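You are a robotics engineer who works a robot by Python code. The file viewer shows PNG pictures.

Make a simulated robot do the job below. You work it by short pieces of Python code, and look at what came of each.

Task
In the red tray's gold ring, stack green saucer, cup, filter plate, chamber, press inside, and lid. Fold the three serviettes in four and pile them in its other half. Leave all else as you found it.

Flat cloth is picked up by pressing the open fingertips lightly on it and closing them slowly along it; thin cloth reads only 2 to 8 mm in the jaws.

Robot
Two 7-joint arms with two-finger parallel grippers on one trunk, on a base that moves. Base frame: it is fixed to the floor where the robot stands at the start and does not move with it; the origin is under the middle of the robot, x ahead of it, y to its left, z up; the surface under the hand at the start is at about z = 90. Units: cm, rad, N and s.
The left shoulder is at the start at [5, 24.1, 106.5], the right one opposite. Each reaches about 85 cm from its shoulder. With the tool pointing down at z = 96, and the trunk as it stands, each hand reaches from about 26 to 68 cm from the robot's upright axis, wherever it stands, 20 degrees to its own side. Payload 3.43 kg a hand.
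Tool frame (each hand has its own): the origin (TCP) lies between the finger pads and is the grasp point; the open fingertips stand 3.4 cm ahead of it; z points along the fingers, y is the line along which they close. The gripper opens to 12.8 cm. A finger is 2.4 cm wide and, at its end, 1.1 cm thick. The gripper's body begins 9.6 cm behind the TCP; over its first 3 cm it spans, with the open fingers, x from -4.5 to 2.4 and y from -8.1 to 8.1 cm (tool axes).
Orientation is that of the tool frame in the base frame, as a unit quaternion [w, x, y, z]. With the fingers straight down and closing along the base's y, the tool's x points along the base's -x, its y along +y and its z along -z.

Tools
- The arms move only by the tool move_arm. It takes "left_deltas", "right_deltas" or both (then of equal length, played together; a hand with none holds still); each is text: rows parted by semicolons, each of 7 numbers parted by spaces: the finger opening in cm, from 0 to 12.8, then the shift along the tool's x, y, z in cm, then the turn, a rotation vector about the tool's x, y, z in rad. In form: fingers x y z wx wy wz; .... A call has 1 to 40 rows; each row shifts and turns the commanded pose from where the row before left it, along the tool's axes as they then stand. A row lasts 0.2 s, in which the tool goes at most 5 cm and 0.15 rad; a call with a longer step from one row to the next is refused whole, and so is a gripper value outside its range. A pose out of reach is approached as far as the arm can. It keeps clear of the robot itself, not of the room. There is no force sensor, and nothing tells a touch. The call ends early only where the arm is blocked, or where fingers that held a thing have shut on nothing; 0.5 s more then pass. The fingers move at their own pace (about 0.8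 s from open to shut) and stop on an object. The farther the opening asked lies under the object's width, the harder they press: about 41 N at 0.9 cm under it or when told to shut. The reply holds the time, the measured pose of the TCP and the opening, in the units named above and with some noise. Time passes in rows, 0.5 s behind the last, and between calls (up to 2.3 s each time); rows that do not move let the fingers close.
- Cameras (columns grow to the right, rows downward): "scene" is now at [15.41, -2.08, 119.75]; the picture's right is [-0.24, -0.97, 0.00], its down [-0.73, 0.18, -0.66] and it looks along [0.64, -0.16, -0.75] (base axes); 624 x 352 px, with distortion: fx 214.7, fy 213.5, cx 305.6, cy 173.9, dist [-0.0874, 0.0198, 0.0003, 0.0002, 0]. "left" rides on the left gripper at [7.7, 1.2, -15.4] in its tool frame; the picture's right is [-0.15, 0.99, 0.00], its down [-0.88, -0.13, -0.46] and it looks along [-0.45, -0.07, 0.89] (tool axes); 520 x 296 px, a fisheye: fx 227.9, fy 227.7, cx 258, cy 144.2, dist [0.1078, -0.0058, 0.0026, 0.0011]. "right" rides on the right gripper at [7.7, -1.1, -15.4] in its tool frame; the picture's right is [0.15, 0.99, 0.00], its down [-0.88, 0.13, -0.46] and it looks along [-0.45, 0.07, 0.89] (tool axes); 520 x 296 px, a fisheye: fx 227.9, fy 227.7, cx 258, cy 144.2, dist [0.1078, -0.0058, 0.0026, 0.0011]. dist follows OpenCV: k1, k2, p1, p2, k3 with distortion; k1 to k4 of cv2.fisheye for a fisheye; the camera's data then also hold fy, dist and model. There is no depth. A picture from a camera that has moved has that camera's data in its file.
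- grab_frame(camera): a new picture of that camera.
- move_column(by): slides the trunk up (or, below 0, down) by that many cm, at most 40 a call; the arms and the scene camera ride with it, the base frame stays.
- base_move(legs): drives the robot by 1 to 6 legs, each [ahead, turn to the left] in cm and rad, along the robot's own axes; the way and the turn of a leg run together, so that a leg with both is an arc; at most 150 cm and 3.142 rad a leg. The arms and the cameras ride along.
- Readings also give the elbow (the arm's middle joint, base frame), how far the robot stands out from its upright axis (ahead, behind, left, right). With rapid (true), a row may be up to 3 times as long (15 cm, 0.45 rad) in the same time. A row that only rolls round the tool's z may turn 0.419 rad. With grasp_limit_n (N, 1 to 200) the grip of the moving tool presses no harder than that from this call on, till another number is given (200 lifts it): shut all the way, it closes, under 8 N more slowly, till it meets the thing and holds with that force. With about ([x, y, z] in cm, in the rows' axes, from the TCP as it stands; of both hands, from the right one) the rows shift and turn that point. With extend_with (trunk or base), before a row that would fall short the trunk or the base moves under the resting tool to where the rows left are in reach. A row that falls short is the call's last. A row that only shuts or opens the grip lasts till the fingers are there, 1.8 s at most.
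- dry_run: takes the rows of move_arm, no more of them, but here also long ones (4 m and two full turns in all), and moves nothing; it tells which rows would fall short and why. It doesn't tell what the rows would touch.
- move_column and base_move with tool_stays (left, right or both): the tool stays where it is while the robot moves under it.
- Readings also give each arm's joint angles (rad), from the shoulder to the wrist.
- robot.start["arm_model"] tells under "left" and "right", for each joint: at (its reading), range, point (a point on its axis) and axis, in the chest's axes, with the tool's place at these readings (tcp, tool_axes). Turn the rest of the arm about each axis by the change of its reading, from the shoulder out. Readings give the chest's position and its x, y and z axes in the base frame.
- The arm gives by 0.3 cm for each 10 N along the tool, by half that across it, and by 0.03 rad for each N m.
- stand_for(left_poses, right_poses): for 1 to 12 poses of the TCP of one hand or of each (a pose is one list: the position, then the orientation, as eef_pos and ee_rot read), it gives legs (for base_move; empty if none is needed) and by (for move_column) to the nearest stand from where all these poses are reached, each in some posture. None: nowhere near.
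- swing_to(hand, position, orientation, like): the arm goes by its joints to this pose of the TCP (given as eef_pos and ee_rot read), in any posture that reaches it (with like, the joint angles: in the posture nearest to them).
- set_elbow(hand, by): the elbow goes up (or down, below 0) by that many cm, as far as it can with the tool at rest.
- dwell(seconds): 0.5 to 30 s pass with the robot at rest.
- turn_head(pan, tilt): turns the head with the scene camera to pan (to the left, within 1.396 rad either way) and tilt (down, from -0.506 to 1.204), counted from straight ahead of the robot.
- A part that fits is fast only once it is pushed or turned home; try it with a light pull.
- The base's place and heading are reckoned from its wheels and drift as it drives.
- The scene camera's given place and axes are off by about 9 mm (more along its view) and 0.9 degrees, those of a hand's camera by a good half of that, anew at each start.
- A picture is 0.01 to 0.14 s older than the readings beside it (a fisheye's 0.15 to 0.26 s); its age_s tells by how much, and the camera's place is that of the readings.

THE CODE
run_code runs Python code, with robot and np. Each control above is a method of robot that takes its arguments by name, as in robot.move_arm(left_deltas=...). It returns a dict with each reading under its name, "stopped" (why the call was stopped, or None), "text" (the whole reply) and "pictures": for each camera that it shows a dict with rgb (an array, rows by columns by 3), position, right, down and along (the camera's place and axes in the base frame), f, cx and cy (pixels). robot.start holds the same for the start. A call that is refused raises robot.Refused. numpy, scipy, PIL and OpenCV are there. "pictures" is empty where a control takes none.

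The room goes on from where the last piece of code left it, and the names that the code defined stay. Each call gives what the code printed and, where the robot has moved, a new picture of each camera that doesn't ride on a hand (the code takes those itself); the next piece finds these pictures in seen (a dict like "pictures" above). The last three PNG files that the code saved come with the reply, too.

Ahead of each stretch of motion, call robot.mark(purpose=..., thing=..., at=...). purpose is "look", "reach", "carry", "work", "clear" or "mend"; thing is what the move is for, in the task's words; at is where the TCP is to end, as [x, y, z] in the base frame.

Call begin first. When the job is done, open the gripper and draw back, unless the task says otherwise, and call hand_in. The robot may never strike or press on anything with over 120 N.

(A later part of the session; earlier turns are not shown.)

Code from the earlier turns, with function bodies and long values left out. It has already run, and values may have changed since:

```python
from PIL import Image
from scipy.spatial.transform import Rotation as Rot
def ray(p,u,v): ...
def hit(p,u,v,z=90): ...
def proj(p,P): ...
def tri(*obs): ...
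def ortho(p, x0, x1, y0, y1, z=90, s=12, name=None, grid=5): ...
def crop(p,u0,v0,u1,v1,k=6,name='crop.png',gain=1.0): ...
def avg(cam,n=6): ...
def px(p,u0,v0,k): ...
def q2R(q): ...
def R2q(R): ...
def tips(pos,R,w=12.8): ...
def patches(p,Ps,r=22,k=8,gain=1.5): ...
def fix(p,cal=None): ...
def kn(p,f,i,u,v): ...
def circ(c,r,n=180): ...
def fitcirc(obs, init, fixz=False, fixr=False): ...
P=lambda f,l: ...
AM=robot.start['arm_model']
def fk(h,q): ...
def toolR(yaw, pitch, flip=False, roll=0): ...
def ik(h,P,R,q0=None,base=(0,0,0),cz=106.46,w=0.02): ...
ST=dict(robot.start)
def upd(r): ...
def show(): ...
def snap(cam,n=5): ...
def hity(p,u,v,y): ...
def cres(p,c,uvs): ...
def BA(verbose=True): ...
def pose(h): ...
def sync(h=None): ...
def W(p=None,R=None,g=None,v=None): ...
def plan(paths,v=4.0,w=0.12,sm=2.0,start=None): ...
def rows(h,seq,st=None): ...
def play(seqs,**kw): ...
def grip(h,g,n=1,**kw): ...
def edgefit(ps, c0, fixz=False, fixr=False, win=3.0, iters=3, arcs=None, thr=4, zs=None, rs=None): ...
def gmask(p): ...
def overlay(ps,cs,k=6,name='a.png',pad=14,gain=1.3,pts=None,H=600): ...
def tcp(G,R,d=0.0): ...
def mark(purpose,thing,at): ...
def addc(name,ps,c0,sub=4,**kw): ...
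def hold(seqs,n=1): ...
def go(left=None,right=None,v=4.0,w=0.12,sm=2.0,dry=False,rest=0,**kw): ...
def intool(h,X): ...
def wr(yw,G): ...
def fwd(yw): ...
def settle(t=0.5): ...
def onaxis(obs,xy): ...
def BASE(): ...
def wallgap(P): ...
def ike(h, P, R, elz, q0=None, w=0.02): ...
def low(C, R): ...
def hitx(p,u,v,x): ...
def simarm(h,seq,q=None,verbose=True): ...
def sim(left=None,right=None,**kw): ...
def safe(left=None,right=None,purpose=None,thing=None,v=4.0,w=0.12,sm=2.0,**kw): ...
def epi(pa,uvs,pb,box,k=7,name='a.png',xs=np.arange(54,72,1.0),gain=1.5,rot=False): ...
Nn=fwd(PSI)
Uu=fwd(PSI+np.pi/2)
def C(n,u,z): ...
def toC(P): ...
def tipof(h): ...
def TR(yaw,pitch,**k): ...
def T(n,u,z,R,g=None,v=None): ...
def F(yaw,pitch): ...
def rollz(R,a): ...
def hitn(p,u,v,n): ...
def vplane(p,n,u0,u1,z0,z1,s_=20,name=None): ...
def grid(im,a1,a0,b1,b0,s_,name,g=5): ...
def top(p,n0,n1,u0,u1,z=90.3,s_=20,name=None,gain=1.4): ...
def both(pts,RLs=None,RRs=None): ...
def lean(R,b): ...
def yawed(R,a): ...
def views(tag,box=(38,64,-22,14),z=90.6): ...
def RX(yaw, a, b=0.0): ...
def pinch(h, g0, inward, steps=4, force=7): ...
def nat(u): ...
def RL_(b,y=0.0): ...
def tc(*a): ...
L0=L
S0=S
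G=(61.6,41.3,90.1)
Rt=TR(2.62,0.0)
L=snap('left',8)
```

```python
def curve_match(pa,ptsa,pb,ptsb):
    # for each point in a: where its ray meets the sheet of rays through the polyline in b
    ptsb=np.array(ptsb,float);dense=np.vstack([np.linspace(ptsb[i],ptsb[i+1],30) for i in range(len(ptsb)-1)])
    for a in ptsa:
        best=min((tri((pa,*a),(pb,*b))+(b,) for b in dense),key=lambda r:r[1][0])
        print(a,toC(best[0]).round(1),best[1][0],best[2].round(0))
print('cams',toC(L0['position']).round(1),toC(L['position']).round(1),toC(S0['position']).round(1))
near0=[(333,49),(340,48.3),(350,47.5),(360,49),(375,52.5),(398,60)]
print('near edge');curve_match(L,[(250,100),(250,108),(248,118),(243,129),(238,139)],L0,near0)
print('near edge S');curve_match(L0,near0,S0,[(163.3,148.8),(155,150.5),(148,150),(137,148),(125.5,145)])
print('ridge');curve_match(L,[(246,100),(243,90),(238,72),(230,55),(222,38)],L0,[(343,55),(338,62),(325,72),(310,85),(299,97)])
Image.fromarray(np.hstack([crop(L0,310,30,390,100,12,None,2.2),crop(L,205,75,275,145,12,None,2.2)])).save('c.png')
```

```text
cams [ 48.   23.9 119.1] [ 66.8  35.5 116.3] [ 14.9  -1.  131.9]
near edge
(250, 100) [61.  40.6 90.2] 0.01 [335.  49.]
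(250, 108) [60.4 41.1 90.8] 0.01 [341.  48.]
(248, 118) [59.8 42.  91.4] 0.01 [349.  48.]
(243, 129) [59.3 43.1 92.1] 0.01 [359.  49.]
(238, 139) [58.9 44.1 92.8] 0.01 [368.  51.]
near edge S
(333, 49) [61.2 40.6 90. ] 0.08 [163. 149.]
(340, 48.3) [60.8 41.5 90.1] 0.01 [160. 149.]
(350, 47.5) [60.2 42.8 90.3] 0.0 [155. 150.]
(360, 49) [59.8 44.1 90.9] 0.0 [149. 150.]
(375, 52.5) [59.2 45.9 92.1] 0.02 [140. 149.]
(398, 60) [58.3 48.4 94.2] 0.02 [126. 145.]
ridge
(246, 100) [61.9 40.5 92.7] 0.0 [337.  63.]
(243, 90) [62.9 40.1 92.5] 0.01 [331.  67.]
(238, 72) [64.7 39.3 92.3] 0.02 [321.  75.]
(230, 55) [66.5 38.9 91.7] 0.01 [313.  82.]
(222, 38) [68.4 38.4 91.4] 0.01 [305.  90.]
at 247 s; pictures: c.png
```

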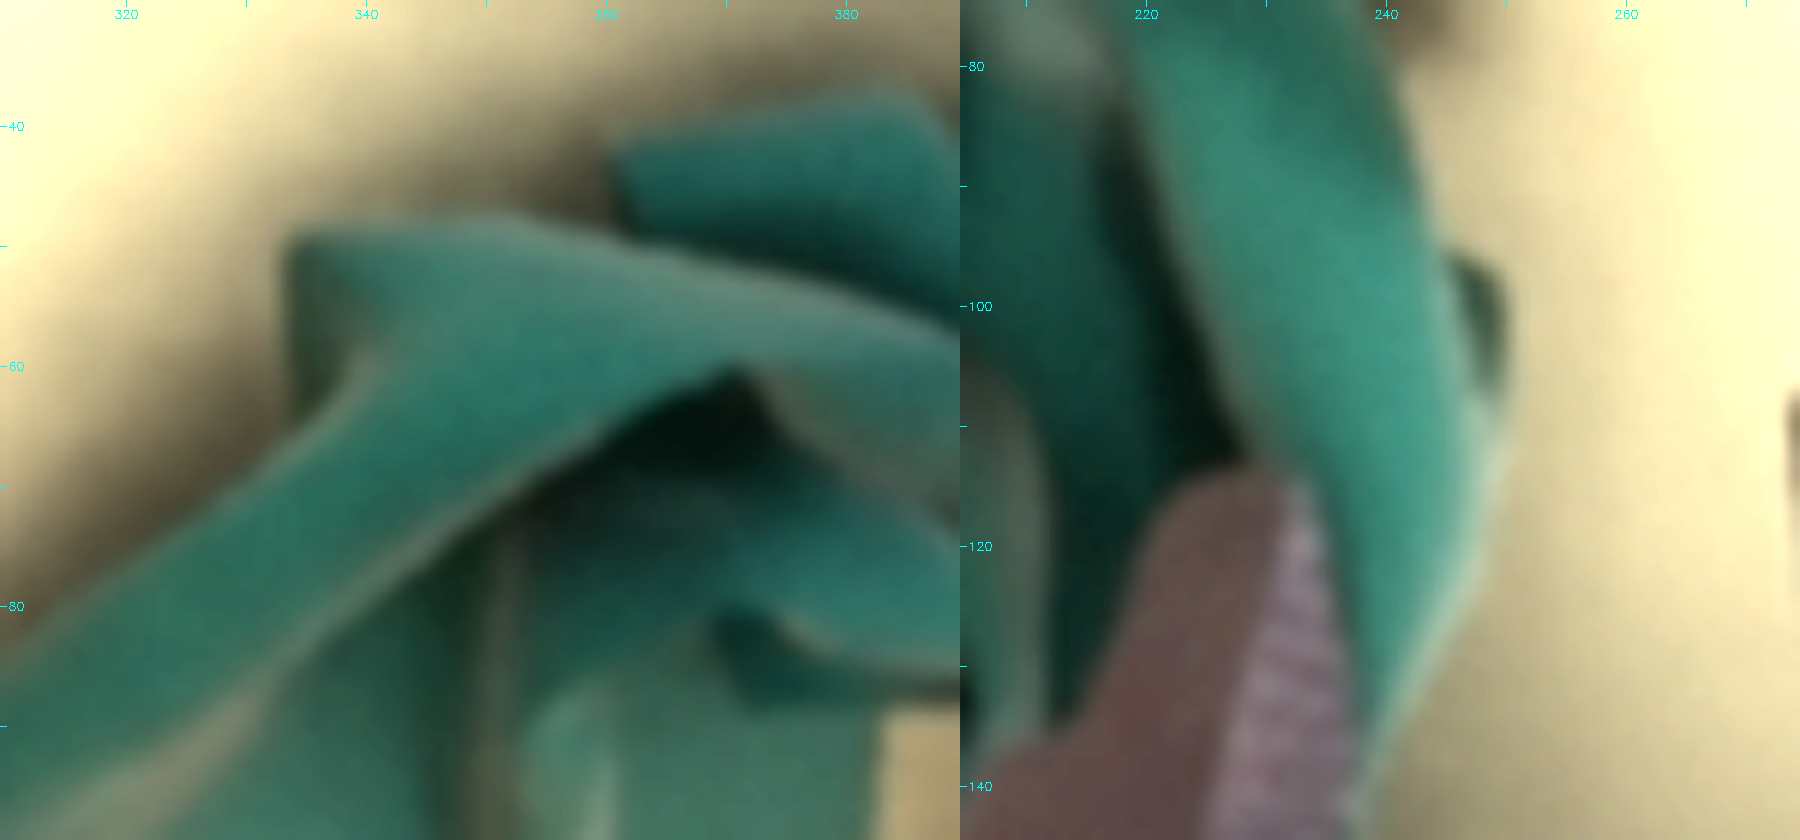

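```python
ok=safe(left=[T(61.3,41.3,95.0,Rt,3.6),T(61.3,41.3,91.5,Rt,3.6,1.8)],purpose='reach',thing='teal serviette',v=2.0,sm=1.5,rest=1)
L1=snap('left',3)
grip('left',0,n=3,grasp_limit_n=20)
L=snap('left',4)
Image.fromarray(np.hstack([crop(p,140,0,380,210,4,None,2.0) for p in (L1,L)])).save('c.png')
```

```text
left maxerr 0.02 gap min 14.7 end 14.9 elbow [ 44.  34. 120.] q [ 1.66  0.62 -1.85  0.68 -1.35  1.49 -0.48] margins [1.21 1.02 0.72 0.64 1.51 0.43 2.52]
5 rows: every row is in reach
left n 6 at [73.2  31.13 94.68] err [-0.19  0.01 -0.22] rot err 0.011 w 3.57 elbow [43.6, 34.4, 120.3]
left n 3 at [73.17 31.15 94.74] err [-0.22  0.03 -0.16] rot err 0.010 w 0.23 elbow [43.5, 34.6, 120.3]
at 251 s; pictures: scene, c.png
```

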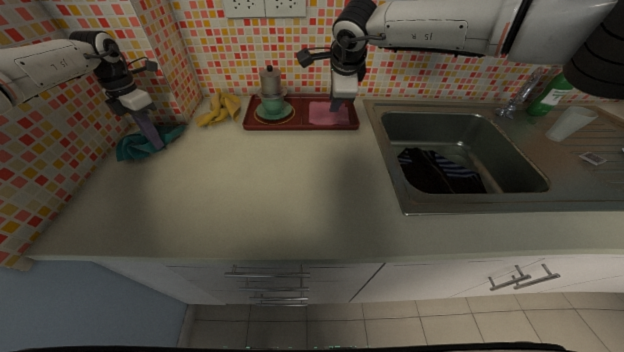

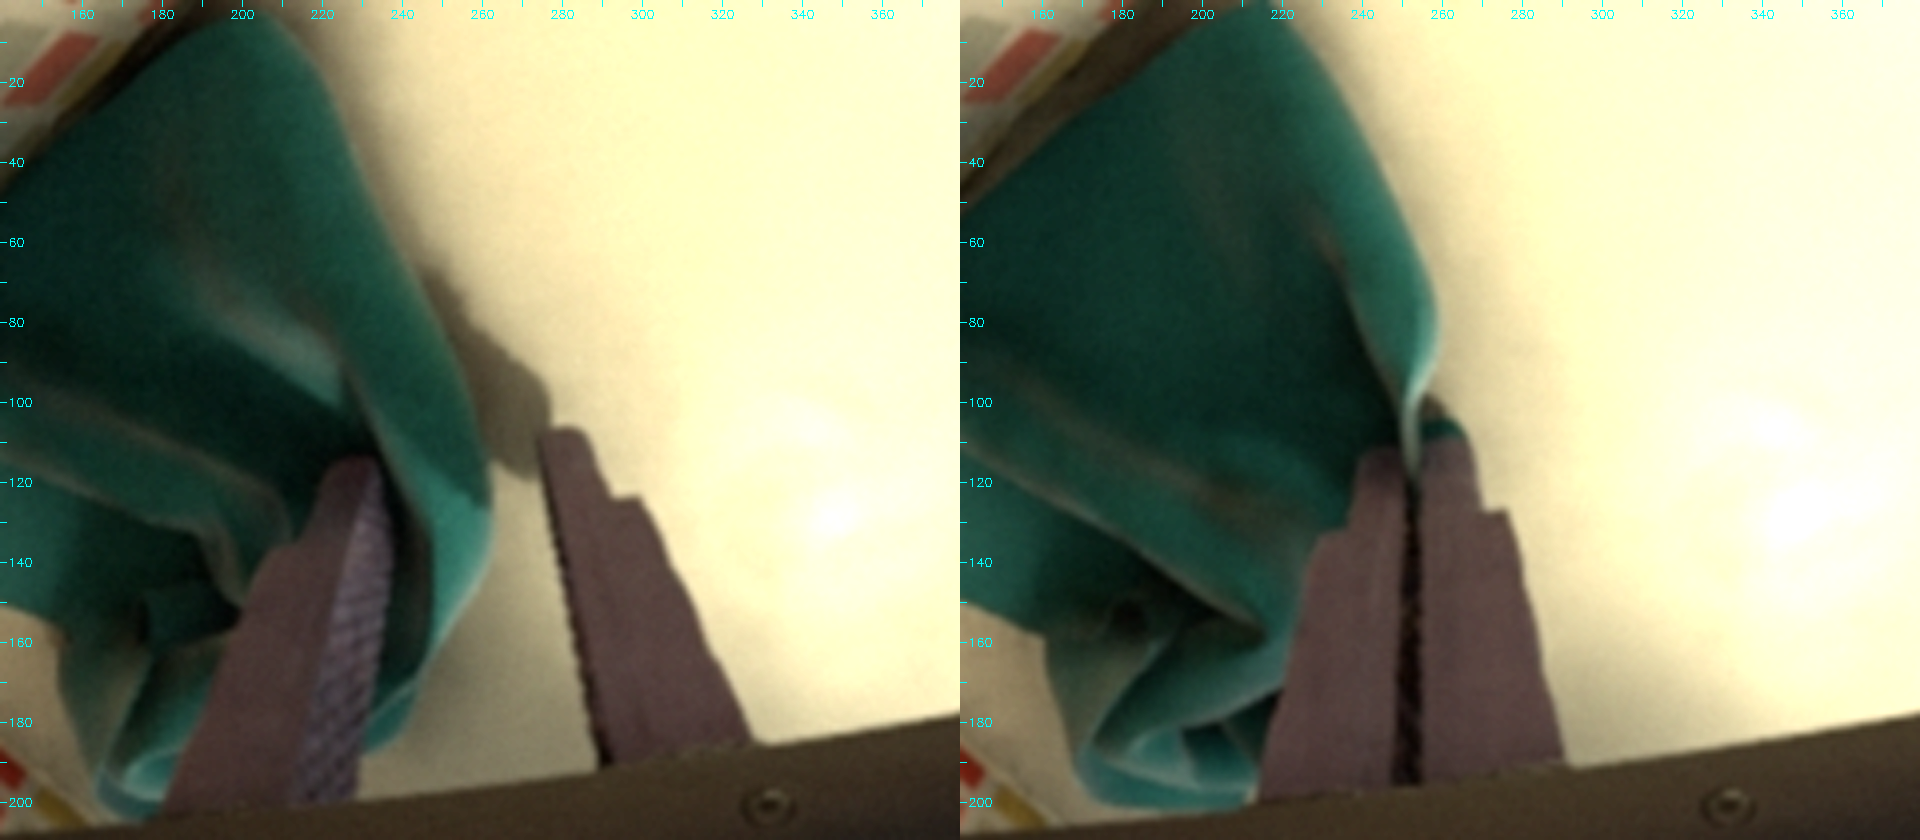

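```python
for RLh,pos in [(F(-1.45,0.3),(53,3,126)),(F(-1.45,0.5),(54,0,126)),(lean(F(-1.45,0.3),0.3),(56,3,126))]:
    lp=[T(59,39,101,TR(2.5,0.0),0),T(55,28,116,TR(2.1,-0.05),0),T(*pos,RLh,0)]
    print(pos);sim(left=lp)
rp=[T(64,-11,103,RL_(0.45),3.2),T(58,-14,104,F(1.35,0.5),3.2),T(53,-14,103,F(1.35,1.05),3.2)]
sim(right=rp)
```

```text
(53, 3, 126)
left maxerr 0.02 gap min 13.0 end 30.5 elbow [ 41.  19. 136.] q [ 2.16  0.09 -1.5   0.65 -1.05  1.88 -0.7 ] margins [0.8  0.49 0.72 0.61 1.5  0.12 2.3 ]
(54, 0, 126)
left maxerr 0.02 gap min 13.0 end 27.5 elbow [ 42.  22. 134.] q [ 2.1   0.19 -1.44  0.79 -1.    1.7  -0.64] margins [0.86 0.59 0.72 0.68 1.5  0.13 2.36]
(56, 3, 126)
left maxerr 0.02 gap min 13.0 end 24.8 elbow [ 41.  25. 136.] q [ 2.18  0.28 -1.5   1.06 -1.21  1.6  -0.6 ] margins [0.79 0.68 0.72 0.68 1.5  0.15 2.4 ]
right maxerr 0.01 gap min 86.9 end 106.1 elbow [ 21. -55. 117.] q [ 1.5   1.09 -1.55  1.63 -0.69  0.91 -1.16] margins [0.98 0.7  0.58 0.88 1.26 0.76 1.84]
at 251 s; pictures: none, as the robot has not moved
```

```python
RLh=lean(F(-1.45,0.3),0.2)
lp=[T(59,39,101,TR(2.5,0.0),0),T(55,27,117,lean(TR(2.1,0.0),0.08),0),T(55,3,126,RLh,0)]
rp=[T(65,-11,102,RL_(0.48),3.2),T(59,-15,104,F(1.35,0.5),3.2),T(54,-16,103,F(1.35,1.05),3.2)]
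if sim(lp,rp):
    r=go(lp,rp,dry=True)
    if 'every row is in reach' in r['text']:
        mark('carry','teal serviette',lp[-1]['p'])
        go(lp,rp,v=3.6,sm=3.0,grasp_limit_n=25)
        upd(robot.turn_head(pan=0.05,tilt=0.55))
        settle(1.0)
S=snap('scene',6);R=snap('right',4);L=snap('left',4)
_=crop(S,220,40,380,250,5,'a.png',1.8)
Image.fromarray(np.hstack([crop(L,140,0,380,296,3,None,1.8),crop(R,100,0,420,296,3,None,1.8)])).save('c.png')
```

```text
left maxerr 0.02 gap min 12.9 end 26.5 elbow [ 41.  23. 136.] q [ 2.17  0.22 -1.5   0.94 -1.15  1.69 -0.63] margins [0.79 0.62 0.72 0.68 1.5  0.16 2.37]
right maxerr 0.03 gap min 86.6 end 106.1 elbow [ 21. -55. 117.] q [ 1.5   1.08 -1.54  1.55 -0.66  0.97 -1.21] margins [1.   0.69 0.58 0.96 1.24 0.74 1.79]
17 rows: every row is in reach
left n 19 at [ 61.44  -4.83 129.15] err [ 0.04  0.07 -0.01] rot err 0.012 w 0.23 elbow [41.0, 23.4, 136.0]
right n 19 at [ 57.41 -27.46 104.6 ] err [-0.06 -0.   -0.09] rot err 0.002 w 3.19 elbow [21.3, -54.6, 117.0]
at 259 s; pictures: scene, a.png, c.png
```

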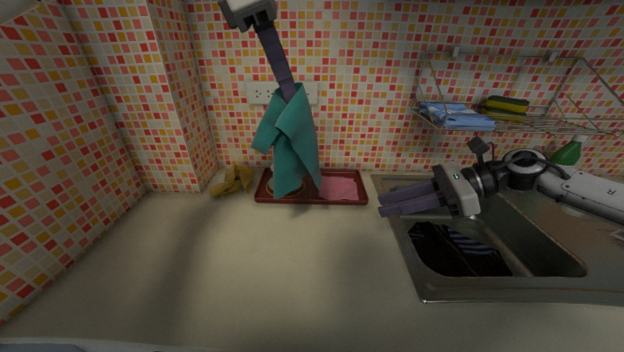

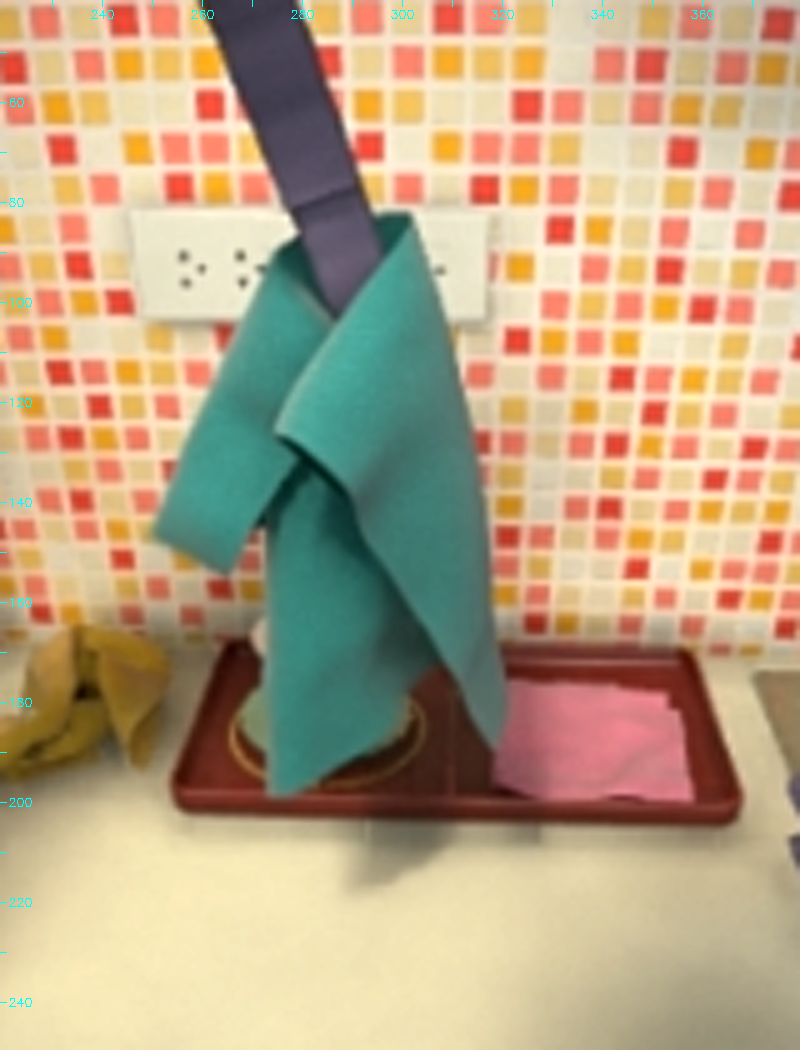

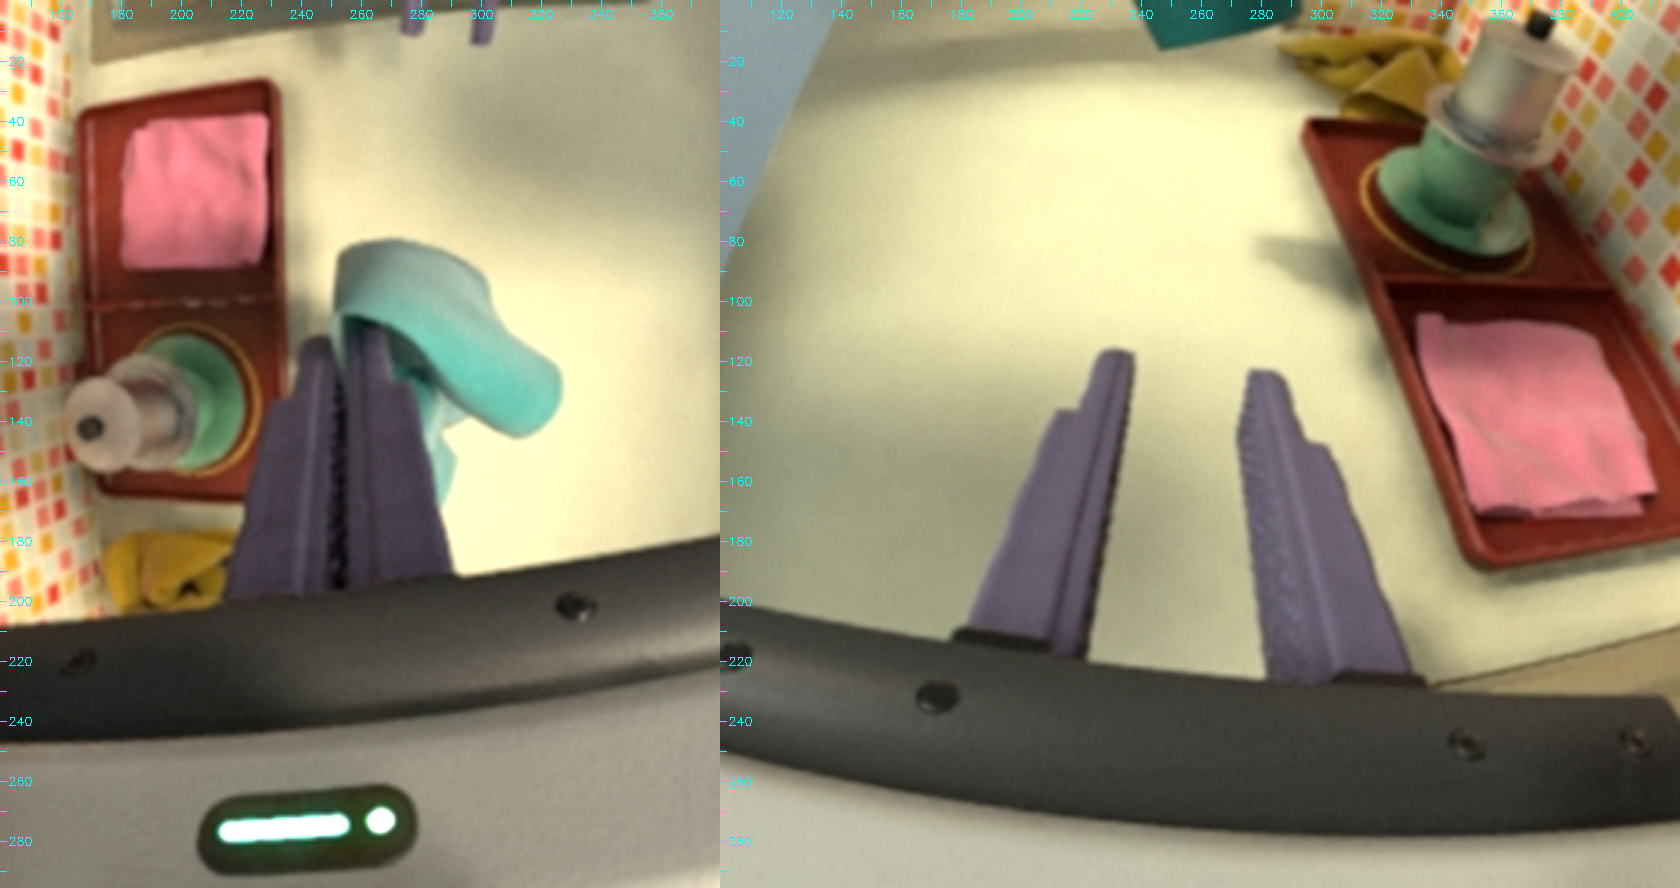

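```python
S=snap('scene',8);R=snap('right',8)
Image.fromarray(np.hstack([crop(R,225,0,335,70,9,None,1.8),crop(S,255,140,335,210,9,None,1.8)])).save('c.png')
r=tri((S,273.5,199),(R,246.5,16.5));print(toC(r[0]).round(1),r[1])
curve_match(R,[(260,12.5),(275,7.5),(290,2.5)],S,[(273.5,199),(290,190.5),(300,179),(307,173)])
curve_match(R,[(243,9),(240,2)],S,[(273.5,199),(273,180),(273,146)])
for n in (50,53,56,59): print(n,toC(hitn(S,319,190,n)).round(1))
```

```text
[ 56.3   8.4 101.7] [0.41, 0.41]
(260, 12.5) [ 57.4   4.8 103.9] 0.0 [289. 191.]
(275, 7.5) [ 58.9   2.7 105.8] 0.01 [298. 181.]
(290, 2.5) [ 60.1   0.6 107.5] 0.06 [307. 173.]
(243, 9) [ 55.4   8.3 102.8] 0.1 [274. 199.]
(240, 2) [ 54.8   8.1 104. ] 0.03 [273. 197.]
50 [ 42.5   5.3 109.9]
53 [ 45.5   5.6 107.7]
56 [ 48.5   5.9 105.5]
59 [ 51.5   6.2 103.3]
at 259 s; pictures: c.png
```

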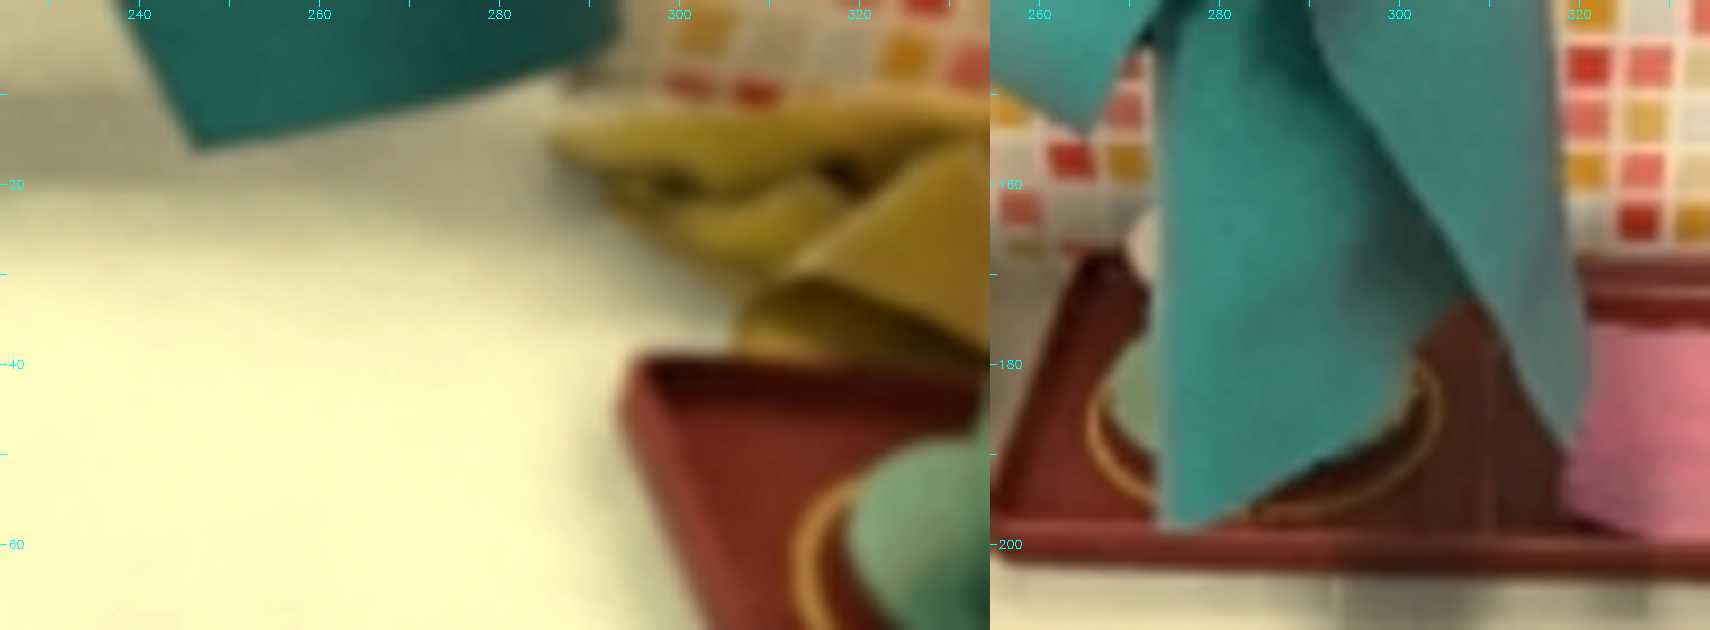

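```python
ok=safe(right=[T(51,-11,105.5,F(1.35,1.6),3.2)],purpose='reach',thing='teal serviette',v=3,rest=2)
S=snap('scene',8);R=snap('right',8)
Image.fromarray(np.hstack([crop(R,170,0,350,170,6,None,1.8),crop(S,240,60,370,230,6,None,1.8)])).save('c.png')
```

```text
right maxerr 0.00 gap min 106.2 end 106.2 elbow [ 19. -54. 110.] q [ 0.98  1.09 -1.23  1.65 -0.09  0.84 -1.82] margins [1.52 1.44 1.08 0.87 2.21 1.05 1.18]
7 rows: every row is in reach
right n 9 at [ 55.02 -22.57 105.31] err [ 0.01 -0.05 -0.09] rot err 0.005 w 3.19 elbow [18.9, -54.4, 110.3]
at 260 s; pictures: scene, c.png
```

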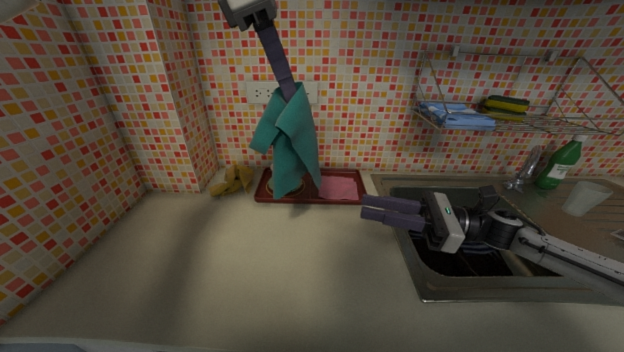

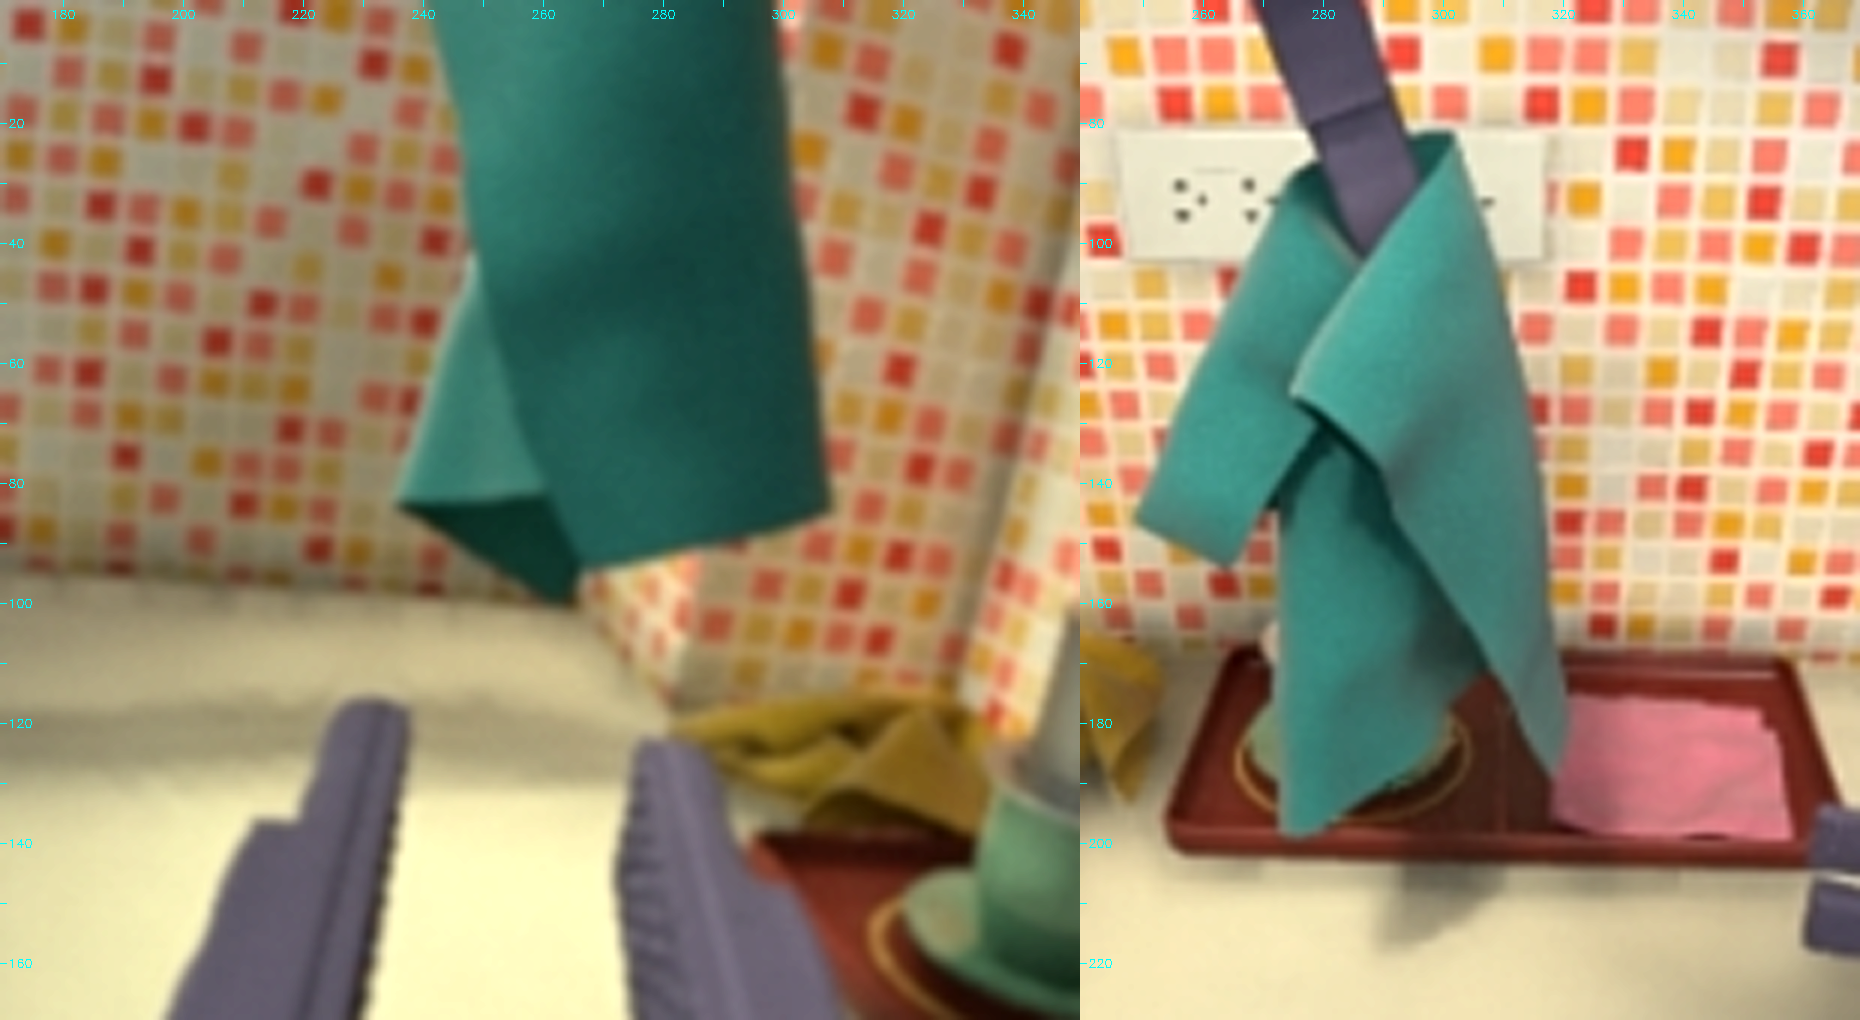

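```python
for nm,obs in [('Q',[(S,319,190.5),(R,267,94.5)]),('P',[(S,274,199),(R,264,100.5)]),('P2',[(S,274,199),(R,236,84)]),('far',[(S,311,171),(R,308,85)])]:
    r=tri(*obs);print(nm,toC(r[0]).round(1),r[1])
print('front edge');curve_match(R,[(262,84),(256,68),(251,52),(247,30),(243,8)],S,[(319,190.5),(311,176),(301,158),(292,145),(289,137),(276,126)])
print('bottom edge');curve_match(R,[(277,92),(290,89),(300,86.5),(308,85)],S,[(319,190.5),(321,180),(320,172),(315,168),(307,173)])
```

```text
Q [ 54.1  -2.2 106.7] [0.11, 0.11]
P [ 56.7   8.4 102.7] [0.7, 0.7]
P2 [ 51.7   7.3 105.9] [0.03, 0.03]
far [ 60.2  -0.4 108.1] [0.25, 0.25]
front edge
(262, 84) [ 53.5  -1.7 108. ] 0.0 [317. 187.]
(256, 68) [ 52.5  -1.2 109.8] 0.02 [315. 182.]
(251, 52) [ 51.8  -0.5 111.6] 0.02 [312. 177.]
(247, 30) [ 51.1   0.5 114.2] 0.02 [306. 167.]
(243, 8) [ 50.5   1.7 116.9] 0.0 [299. 156.]
bottom edge
(277, 92) [ 55.3  -2.4 107.3] 0.01 [320. 185.]
(290, 89) [ 56.9  -2.6 107.9] 0.01 [321. 179.]
(300, 86.5) [ 59.5   0.3 107.9] 0.0 [308. 172.]
(308, 85) [ 59.6  -1.8 108.6] 0.01 [317. 170.]
at 260 s; pictures: none, as the robot has not moved
```

```python
Rq=F(-0.22,1.7)
zq=np.array([Rq[:,2]@Nn,Rq[:,2]@Uu,Rq[:,2][2]])
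Gq=np.array([55.9,-2.2,108.5]);pre=Gq-5.0*zq
rp=[T(49,-6,106.5,F(0.55,1.65),3.2),T(*pre,Rq,3.2)]
RRh=lean(F(1.4,0.0),0.25)
rest_=[T(*Gq,Rq,3.2),T(54,-7,114,F(0.7,1.2),0),T(54,-10,120,lean(F(1.3,0.5),0.15),0),T(55,-11,124,RRh,0)]
sim(right=rp+rest_)
ok=safe(right=rp,purpose='reach',thing='teal serviette',v=3,w=0.135,rest=2)
S=snap('scene',6);R=snap('right',6)
Image.fromarray(np.hstack([crop(R,170,0,350,170,6,None,1.8),crop(S,240,60,370,230,6,None,1.8)])).save('c.png')
print(proj(R,[C(54.1,-2.2,106.7),C(*Gq)]))
```

```text
right maxerr 33.12 gap min 67.4 end 90.4 elbow [ 32. -40. 134.] q [ 2.1   0.42 -1.38  1.58  1.61 -1.8  -2.96] margins [0.86 0.04 1.   0.11 0.75 0.21 0.04]
right maxerr 0.02 gap min 67.5 end 67.5 elbow [ 10. -14.  90.] q [-0.06 -0.35 -0.83  1.94 -1.61 -0.93 -2.19] margins [0.93 0.05 1.32 0.11 1.25 1.08 0.32]
14 rows: every row is in reach
right n 16 at [ 54.43  -8.4  107.3 ] err [ 0.02 -0.02 -0.12] rot err 0.008 w 3.19 elbow [19.5, -22.9, 89.5]
[[258.09906342 133.05899402]
 [256.4652981  112.12791539]]
at 264 s; pictures: scene, c.png
```

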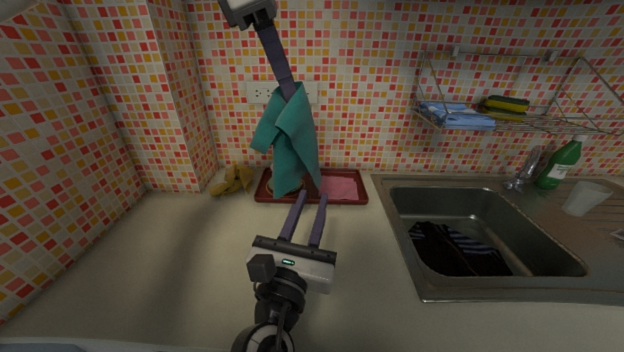

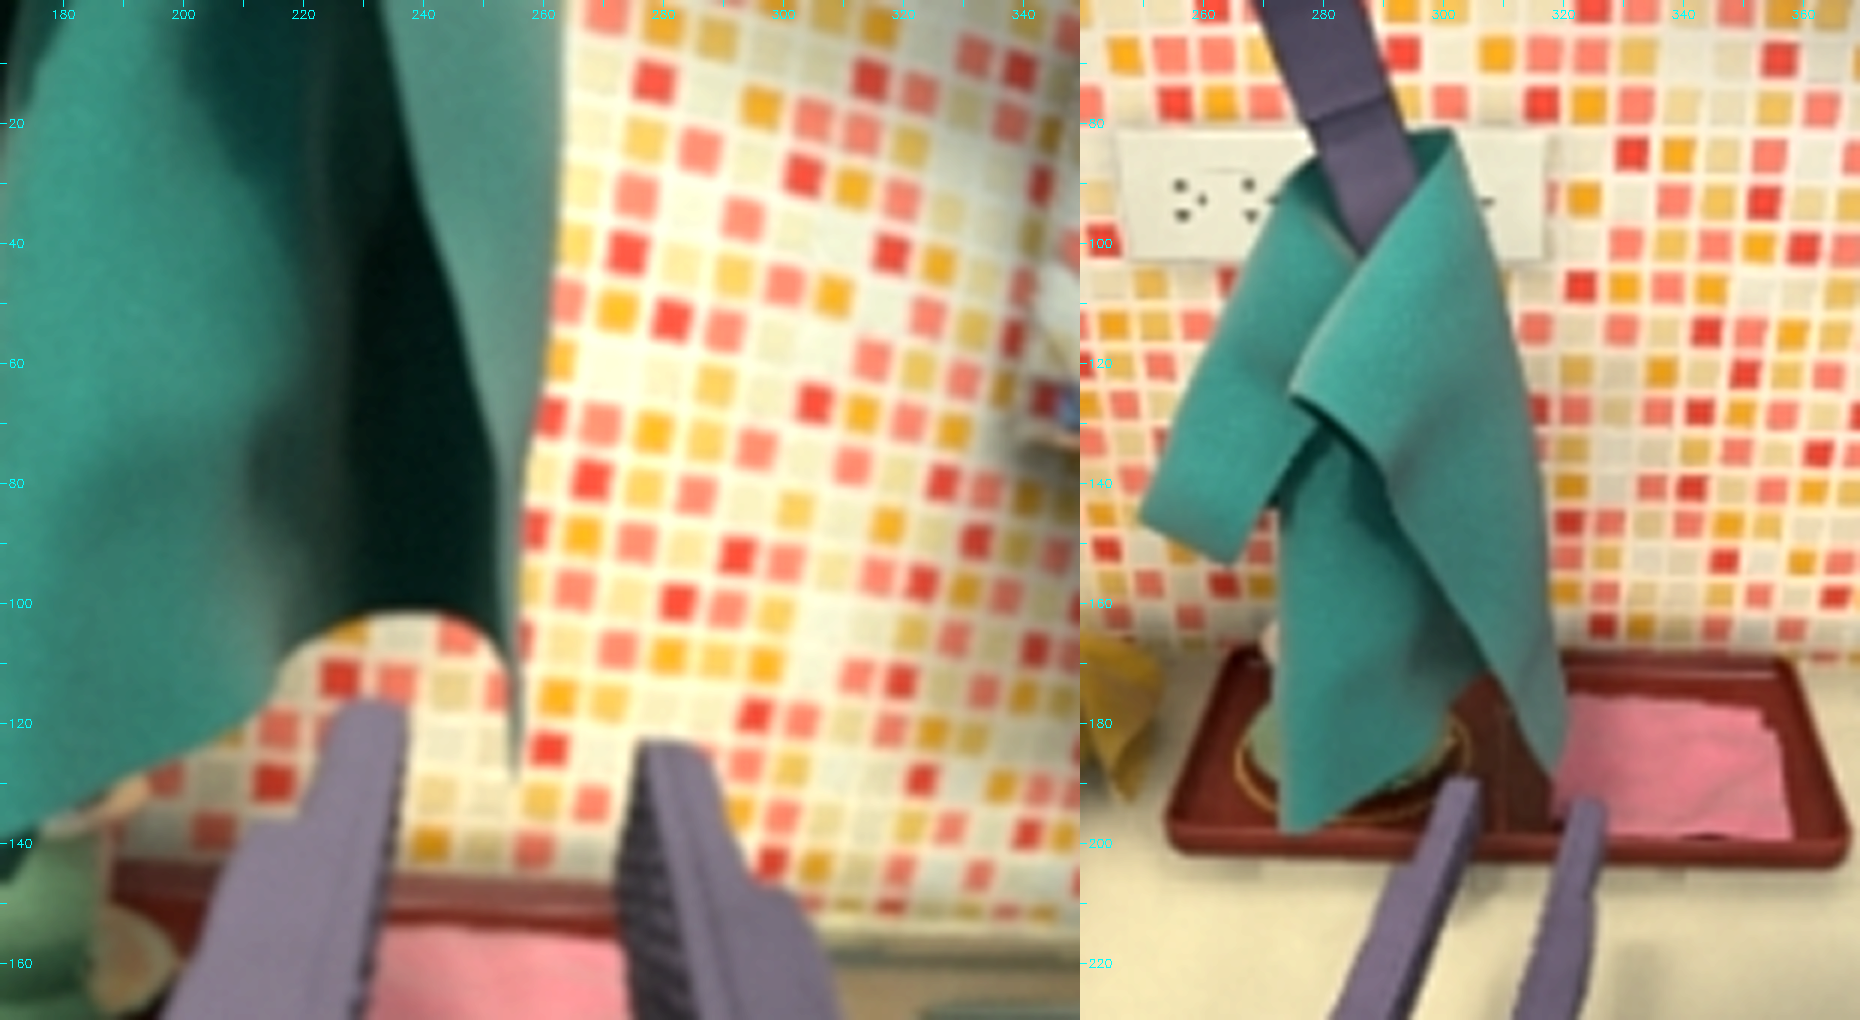

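```python
print(ST['right_joint angles'],np.array(AM['right']['range']).T, ST['chest position'])
def joints(h,q=None):
    base=BASE();cz=ST['chest position'][2];Rb=Rot.from_euler('z',base[2]).as_matrix();o_=np.array([base[0],base[1],cz])
    p,r,pt,ax=fk(h,np.array(ST[h+'_joint angles'] if q is None else q));return np.array([toC(Rb@x+o_) for x in pt])
print(joints('right').round(1))
r=tri((S,319,190.5),(R,255.3,130));print(toC(r[0]).round(2),r[1])
rest_=[T(*Gq,Rq,3.2)]
sim(right=rest_)
r=go(right=rest_,dry=True)
```

```text
[0.307, -0.098, -1.07, 1.932, -1.337, -1.384, -2.138] [[-1.15192 -0.40143 -2.56563  0.03491 -2.86234 -2.00713 -3.00197]
 [ 2.96706  2.56563  2.56563  2.51327  2.86234  2.00713  3.00197]] [7.12, -1.62, 118.43]
[[  5.  -17.7 118.4]
 [  5.  -24.1 118.4]
 [  7.8 -23.2 109.6]
 [ 15.2 -19.3  89.5]
 [ 18.9 -11.   93.1]
 [ 25.    4.9 104.3]
 [ 30.3   3.7 105. ]]
[ 53.85  -1.99 106.95] [0.23, 0.23]
right maxerr 0.01 gap min 75.0 end 75.2 elbow [ 22. -24.  90.] q [ 0.39 -0.09 -0.97  1.87 -1.23 -1.31 -2.13] margins [1.47 0.31 1.51 0.58 1.54 0.64 0.86]
4 rows: every row is in reach
at 264 s; pictures: scene
```

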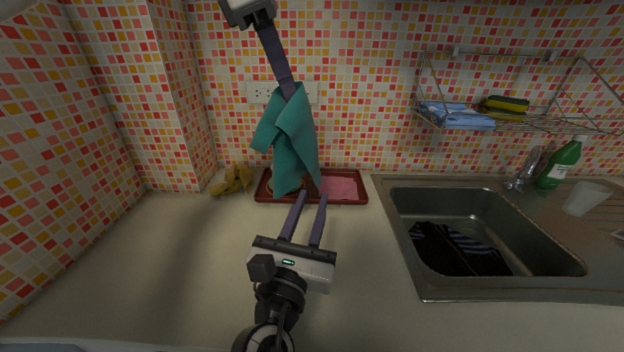

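```python
Gq=np.array([55.8,-2.15,108.6])
ok=safe(right=[T(*Gq,Rq,3.2)],v=1.8,sm=1.5)
grip('right',0,n=3,grasp_limit_n=25)
S=snap('scene',4);R=snap('right',4)
Image.fromarray(np.hstack([crop(R,170,0,350,170,6,None,1.8),crop(S,240,60,370,230,6,None,1.8)])).save('c.png')
print(ST['right_joint angles']);print(joints('right').round(1))
```

```text
right maxerr 0.01 gap min 75.0 end 75.1 elbow [ 22. -23.  90.] q [ 0.39 -0.09 -0.97  1.87 -1.24 -1.31 -2.13] margins [1.47 0.31 1.51 0.58 1.54 0.63 0.86]
5 rows: every row is in reach
right n 5 at [ 59.05 -10.03 108.04] err [ 0.08  0.01 -0.12] rot err 0.004 w 3.19 elbow [22.0, -23.3, 90.4]
right n 3 at [ 59.03 -10.08 108.04] err [ 0.06 -0.04 -0.12] rot err 0.004 w 0.19 elbow [22.0, -23.4, 90.4]
[0.387, -0.094, -0.965, 1.862, -1.239, -1.307, -2.128]
[[  5.  -17.7 118.4]
 [  5.  -24.1 118.4]
 [  8.5 -23.2 109.8]
 [ 17.6 -19.6  90.4]
 [ 22.2 -11.6  94. ]
 [ 29.7   3.8 105. ]
 [ 35.1   2.6 105.7]]
at 268 s; pictures: scene, c.png
```

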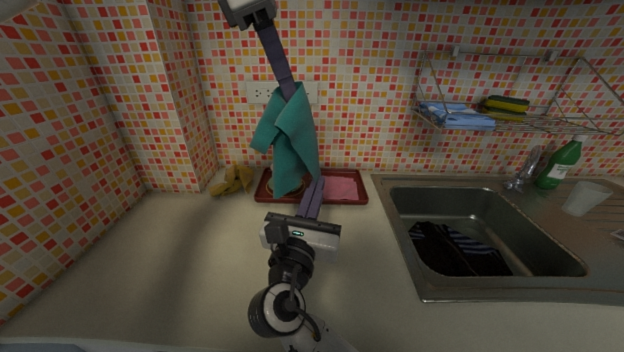

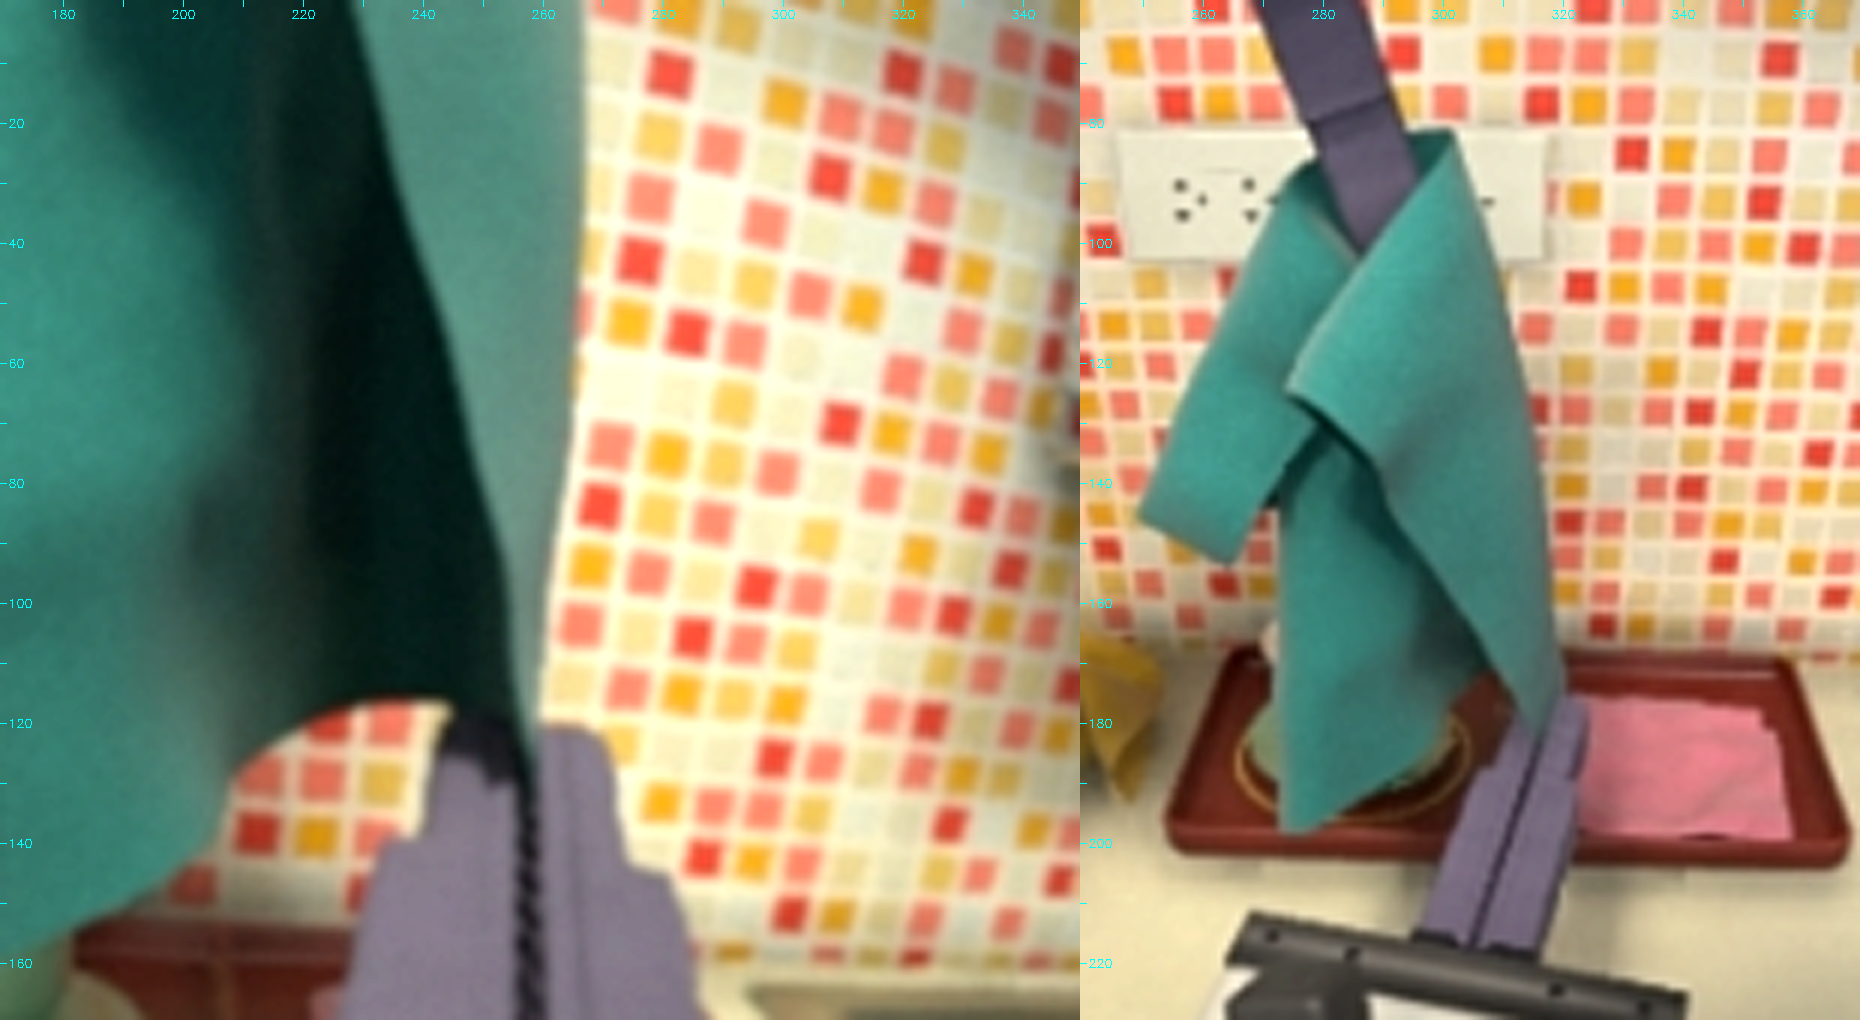

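```python
def simq(h,seq,q=None,every=2):
    base=BASE();cz=ST['chest position'][2];Rb=Rot.from_euler('z',base[2]).as_matrix();o_=np.array([base[0],base[1],cz])
    q=np.array(ST[h+'_joint angles'] if q is None else q,float);rg=np.array(AM[h]['range']);out=[]
    for i,(P_,R_,g) in enumerate(seq):
        Pc=Rb.T@(P_-o_);Rc=Rb.T@R_
        for it in range(12):
            p,r,pt,ax=fk(h,q);e=np.concatenate([Pc-p,20*Rot.from_matrix(Rc@r.T).as_rotvec()])
            if np.linalg.norm(e)<0.02: break
            J=np.vstack([np.cross(ax,p-pt).T,20*ax.T]);e=e*min(1,2.5/np.linalg.norm(e));free=np.ones(7,bool)
            for _ in range(3):
                Jf=J*free;dq=Jf.T@np.linalg.solve(Jf@Jf.T+0.3*np.eye(6),e)
                bad=((q+dq<rg[:,0]+.04)|(q+dq>rg[:,1]-.04))&free
                if not bad.any(): break
                free&=~bad
            q=np.clip(q+dq,rg[:,0]+.04,rg[:,1]-.04)
        j=joints(h,q);pts=np.linspace(j[3],j[5],12);cl=min(np.hypot(max(29-x[0],0),max(x[2]-90,0)) for x in pts)
        if i%every==0 or i==len(seq)-1: print(i,q.round(2),'el',j[3].round(0),'clear %.1f'%cl,'err %.1f'%np.linalg.norm(e))
    return q
RRh=lean(F(1.4,0.0),0.25)
rp=[T(53,-6,109,F(0.55,1.7),0),T(53,-10,111,F(1.35,1.6),0),T(54,-11,118,F(1.4,0.8),0),T(55,-11,124,RRh,0)]
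q=simq('right',plan({'right':rp},w=0.135)['right']);r=go(right=rp,dry=True)
```

```text
0 [ 0.38 -0.06 -0.96  1.91 -1.2  -1.28 -2.14] el [ 17. -21.  90.] clear 9.1 err 0.0
2 [ 0.34  0.16 -0.91  2.13 -0.95 -1.1  -2.18] el [ 16. -28.  90.] clear 9.8 err 0.0
4 [ 0.34  0.46 -0.82  2.28 -0.62 -0.85 -2.14] el [ 16. -37.  92.] clear 11.0 err 0.0
6 [ 0.37  0.77 -0.73  2.29 -0.34 -0.5  -2.03] el [ 15. -45.  97.] clear 13.2 err 0.0
8 [ 0.56  1.02 -0.8   2.16 -0.1  -0.08 -1.96] el [ 15. -50. 104.] clear 16.1 err 0.0
10 [ 0.93  1.13 -1.1   1.93 -0.05  0.37 -1.82] el [ 17. -51. 110.] clear 18.7 err 0.0
12 [ 1.17  1.08 -1.26  1.68 -0.17  0.75 -1.6 ] el [ 20. -51. 113.] clear 21.5 err 0.0
14 [ 1.49  1.06 -1.41  1.64 -0.44  0.86 -1.23] el [ 22. -50. 117.] clear 27.9 err 0.0
16 [ 1.77  0.96 -1.52  1.55 -0.67  1.04 -0.93] el [ 24. -48. 122.] clear 32.6 err 0.0
18 [ 1.97  0.8  -1.59  1.4  -0.8   1.28 -0.77] el [ 26. -45. 127.] clear 37.3 err 0.0
20 [ 2.12  0.64 -1.66  1.3  -0.92  1.44 -0.66] el [ 27. -41. 132.] clear 41.9 err 0.0
22 [ 2.24  0.45 -1.72  1.18 -1.02  1.59 -0.62] el [ 28. -36. 136.] clear 45.9 err 0.0
24 [ 2.3   0.28 -1.79  1.04 -1.1   1.72 -0.64] el [ 28. -31. 138.] clear 48.4 err 0.0
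25 [ 2.31  0.25 -1.8   1.01 -1.11  1.74 -0.65] el [ 28. -30. 139.] clear 48.8 err 0.0
29 rows: every row is in reach
at 268 s; pictures: scene
```

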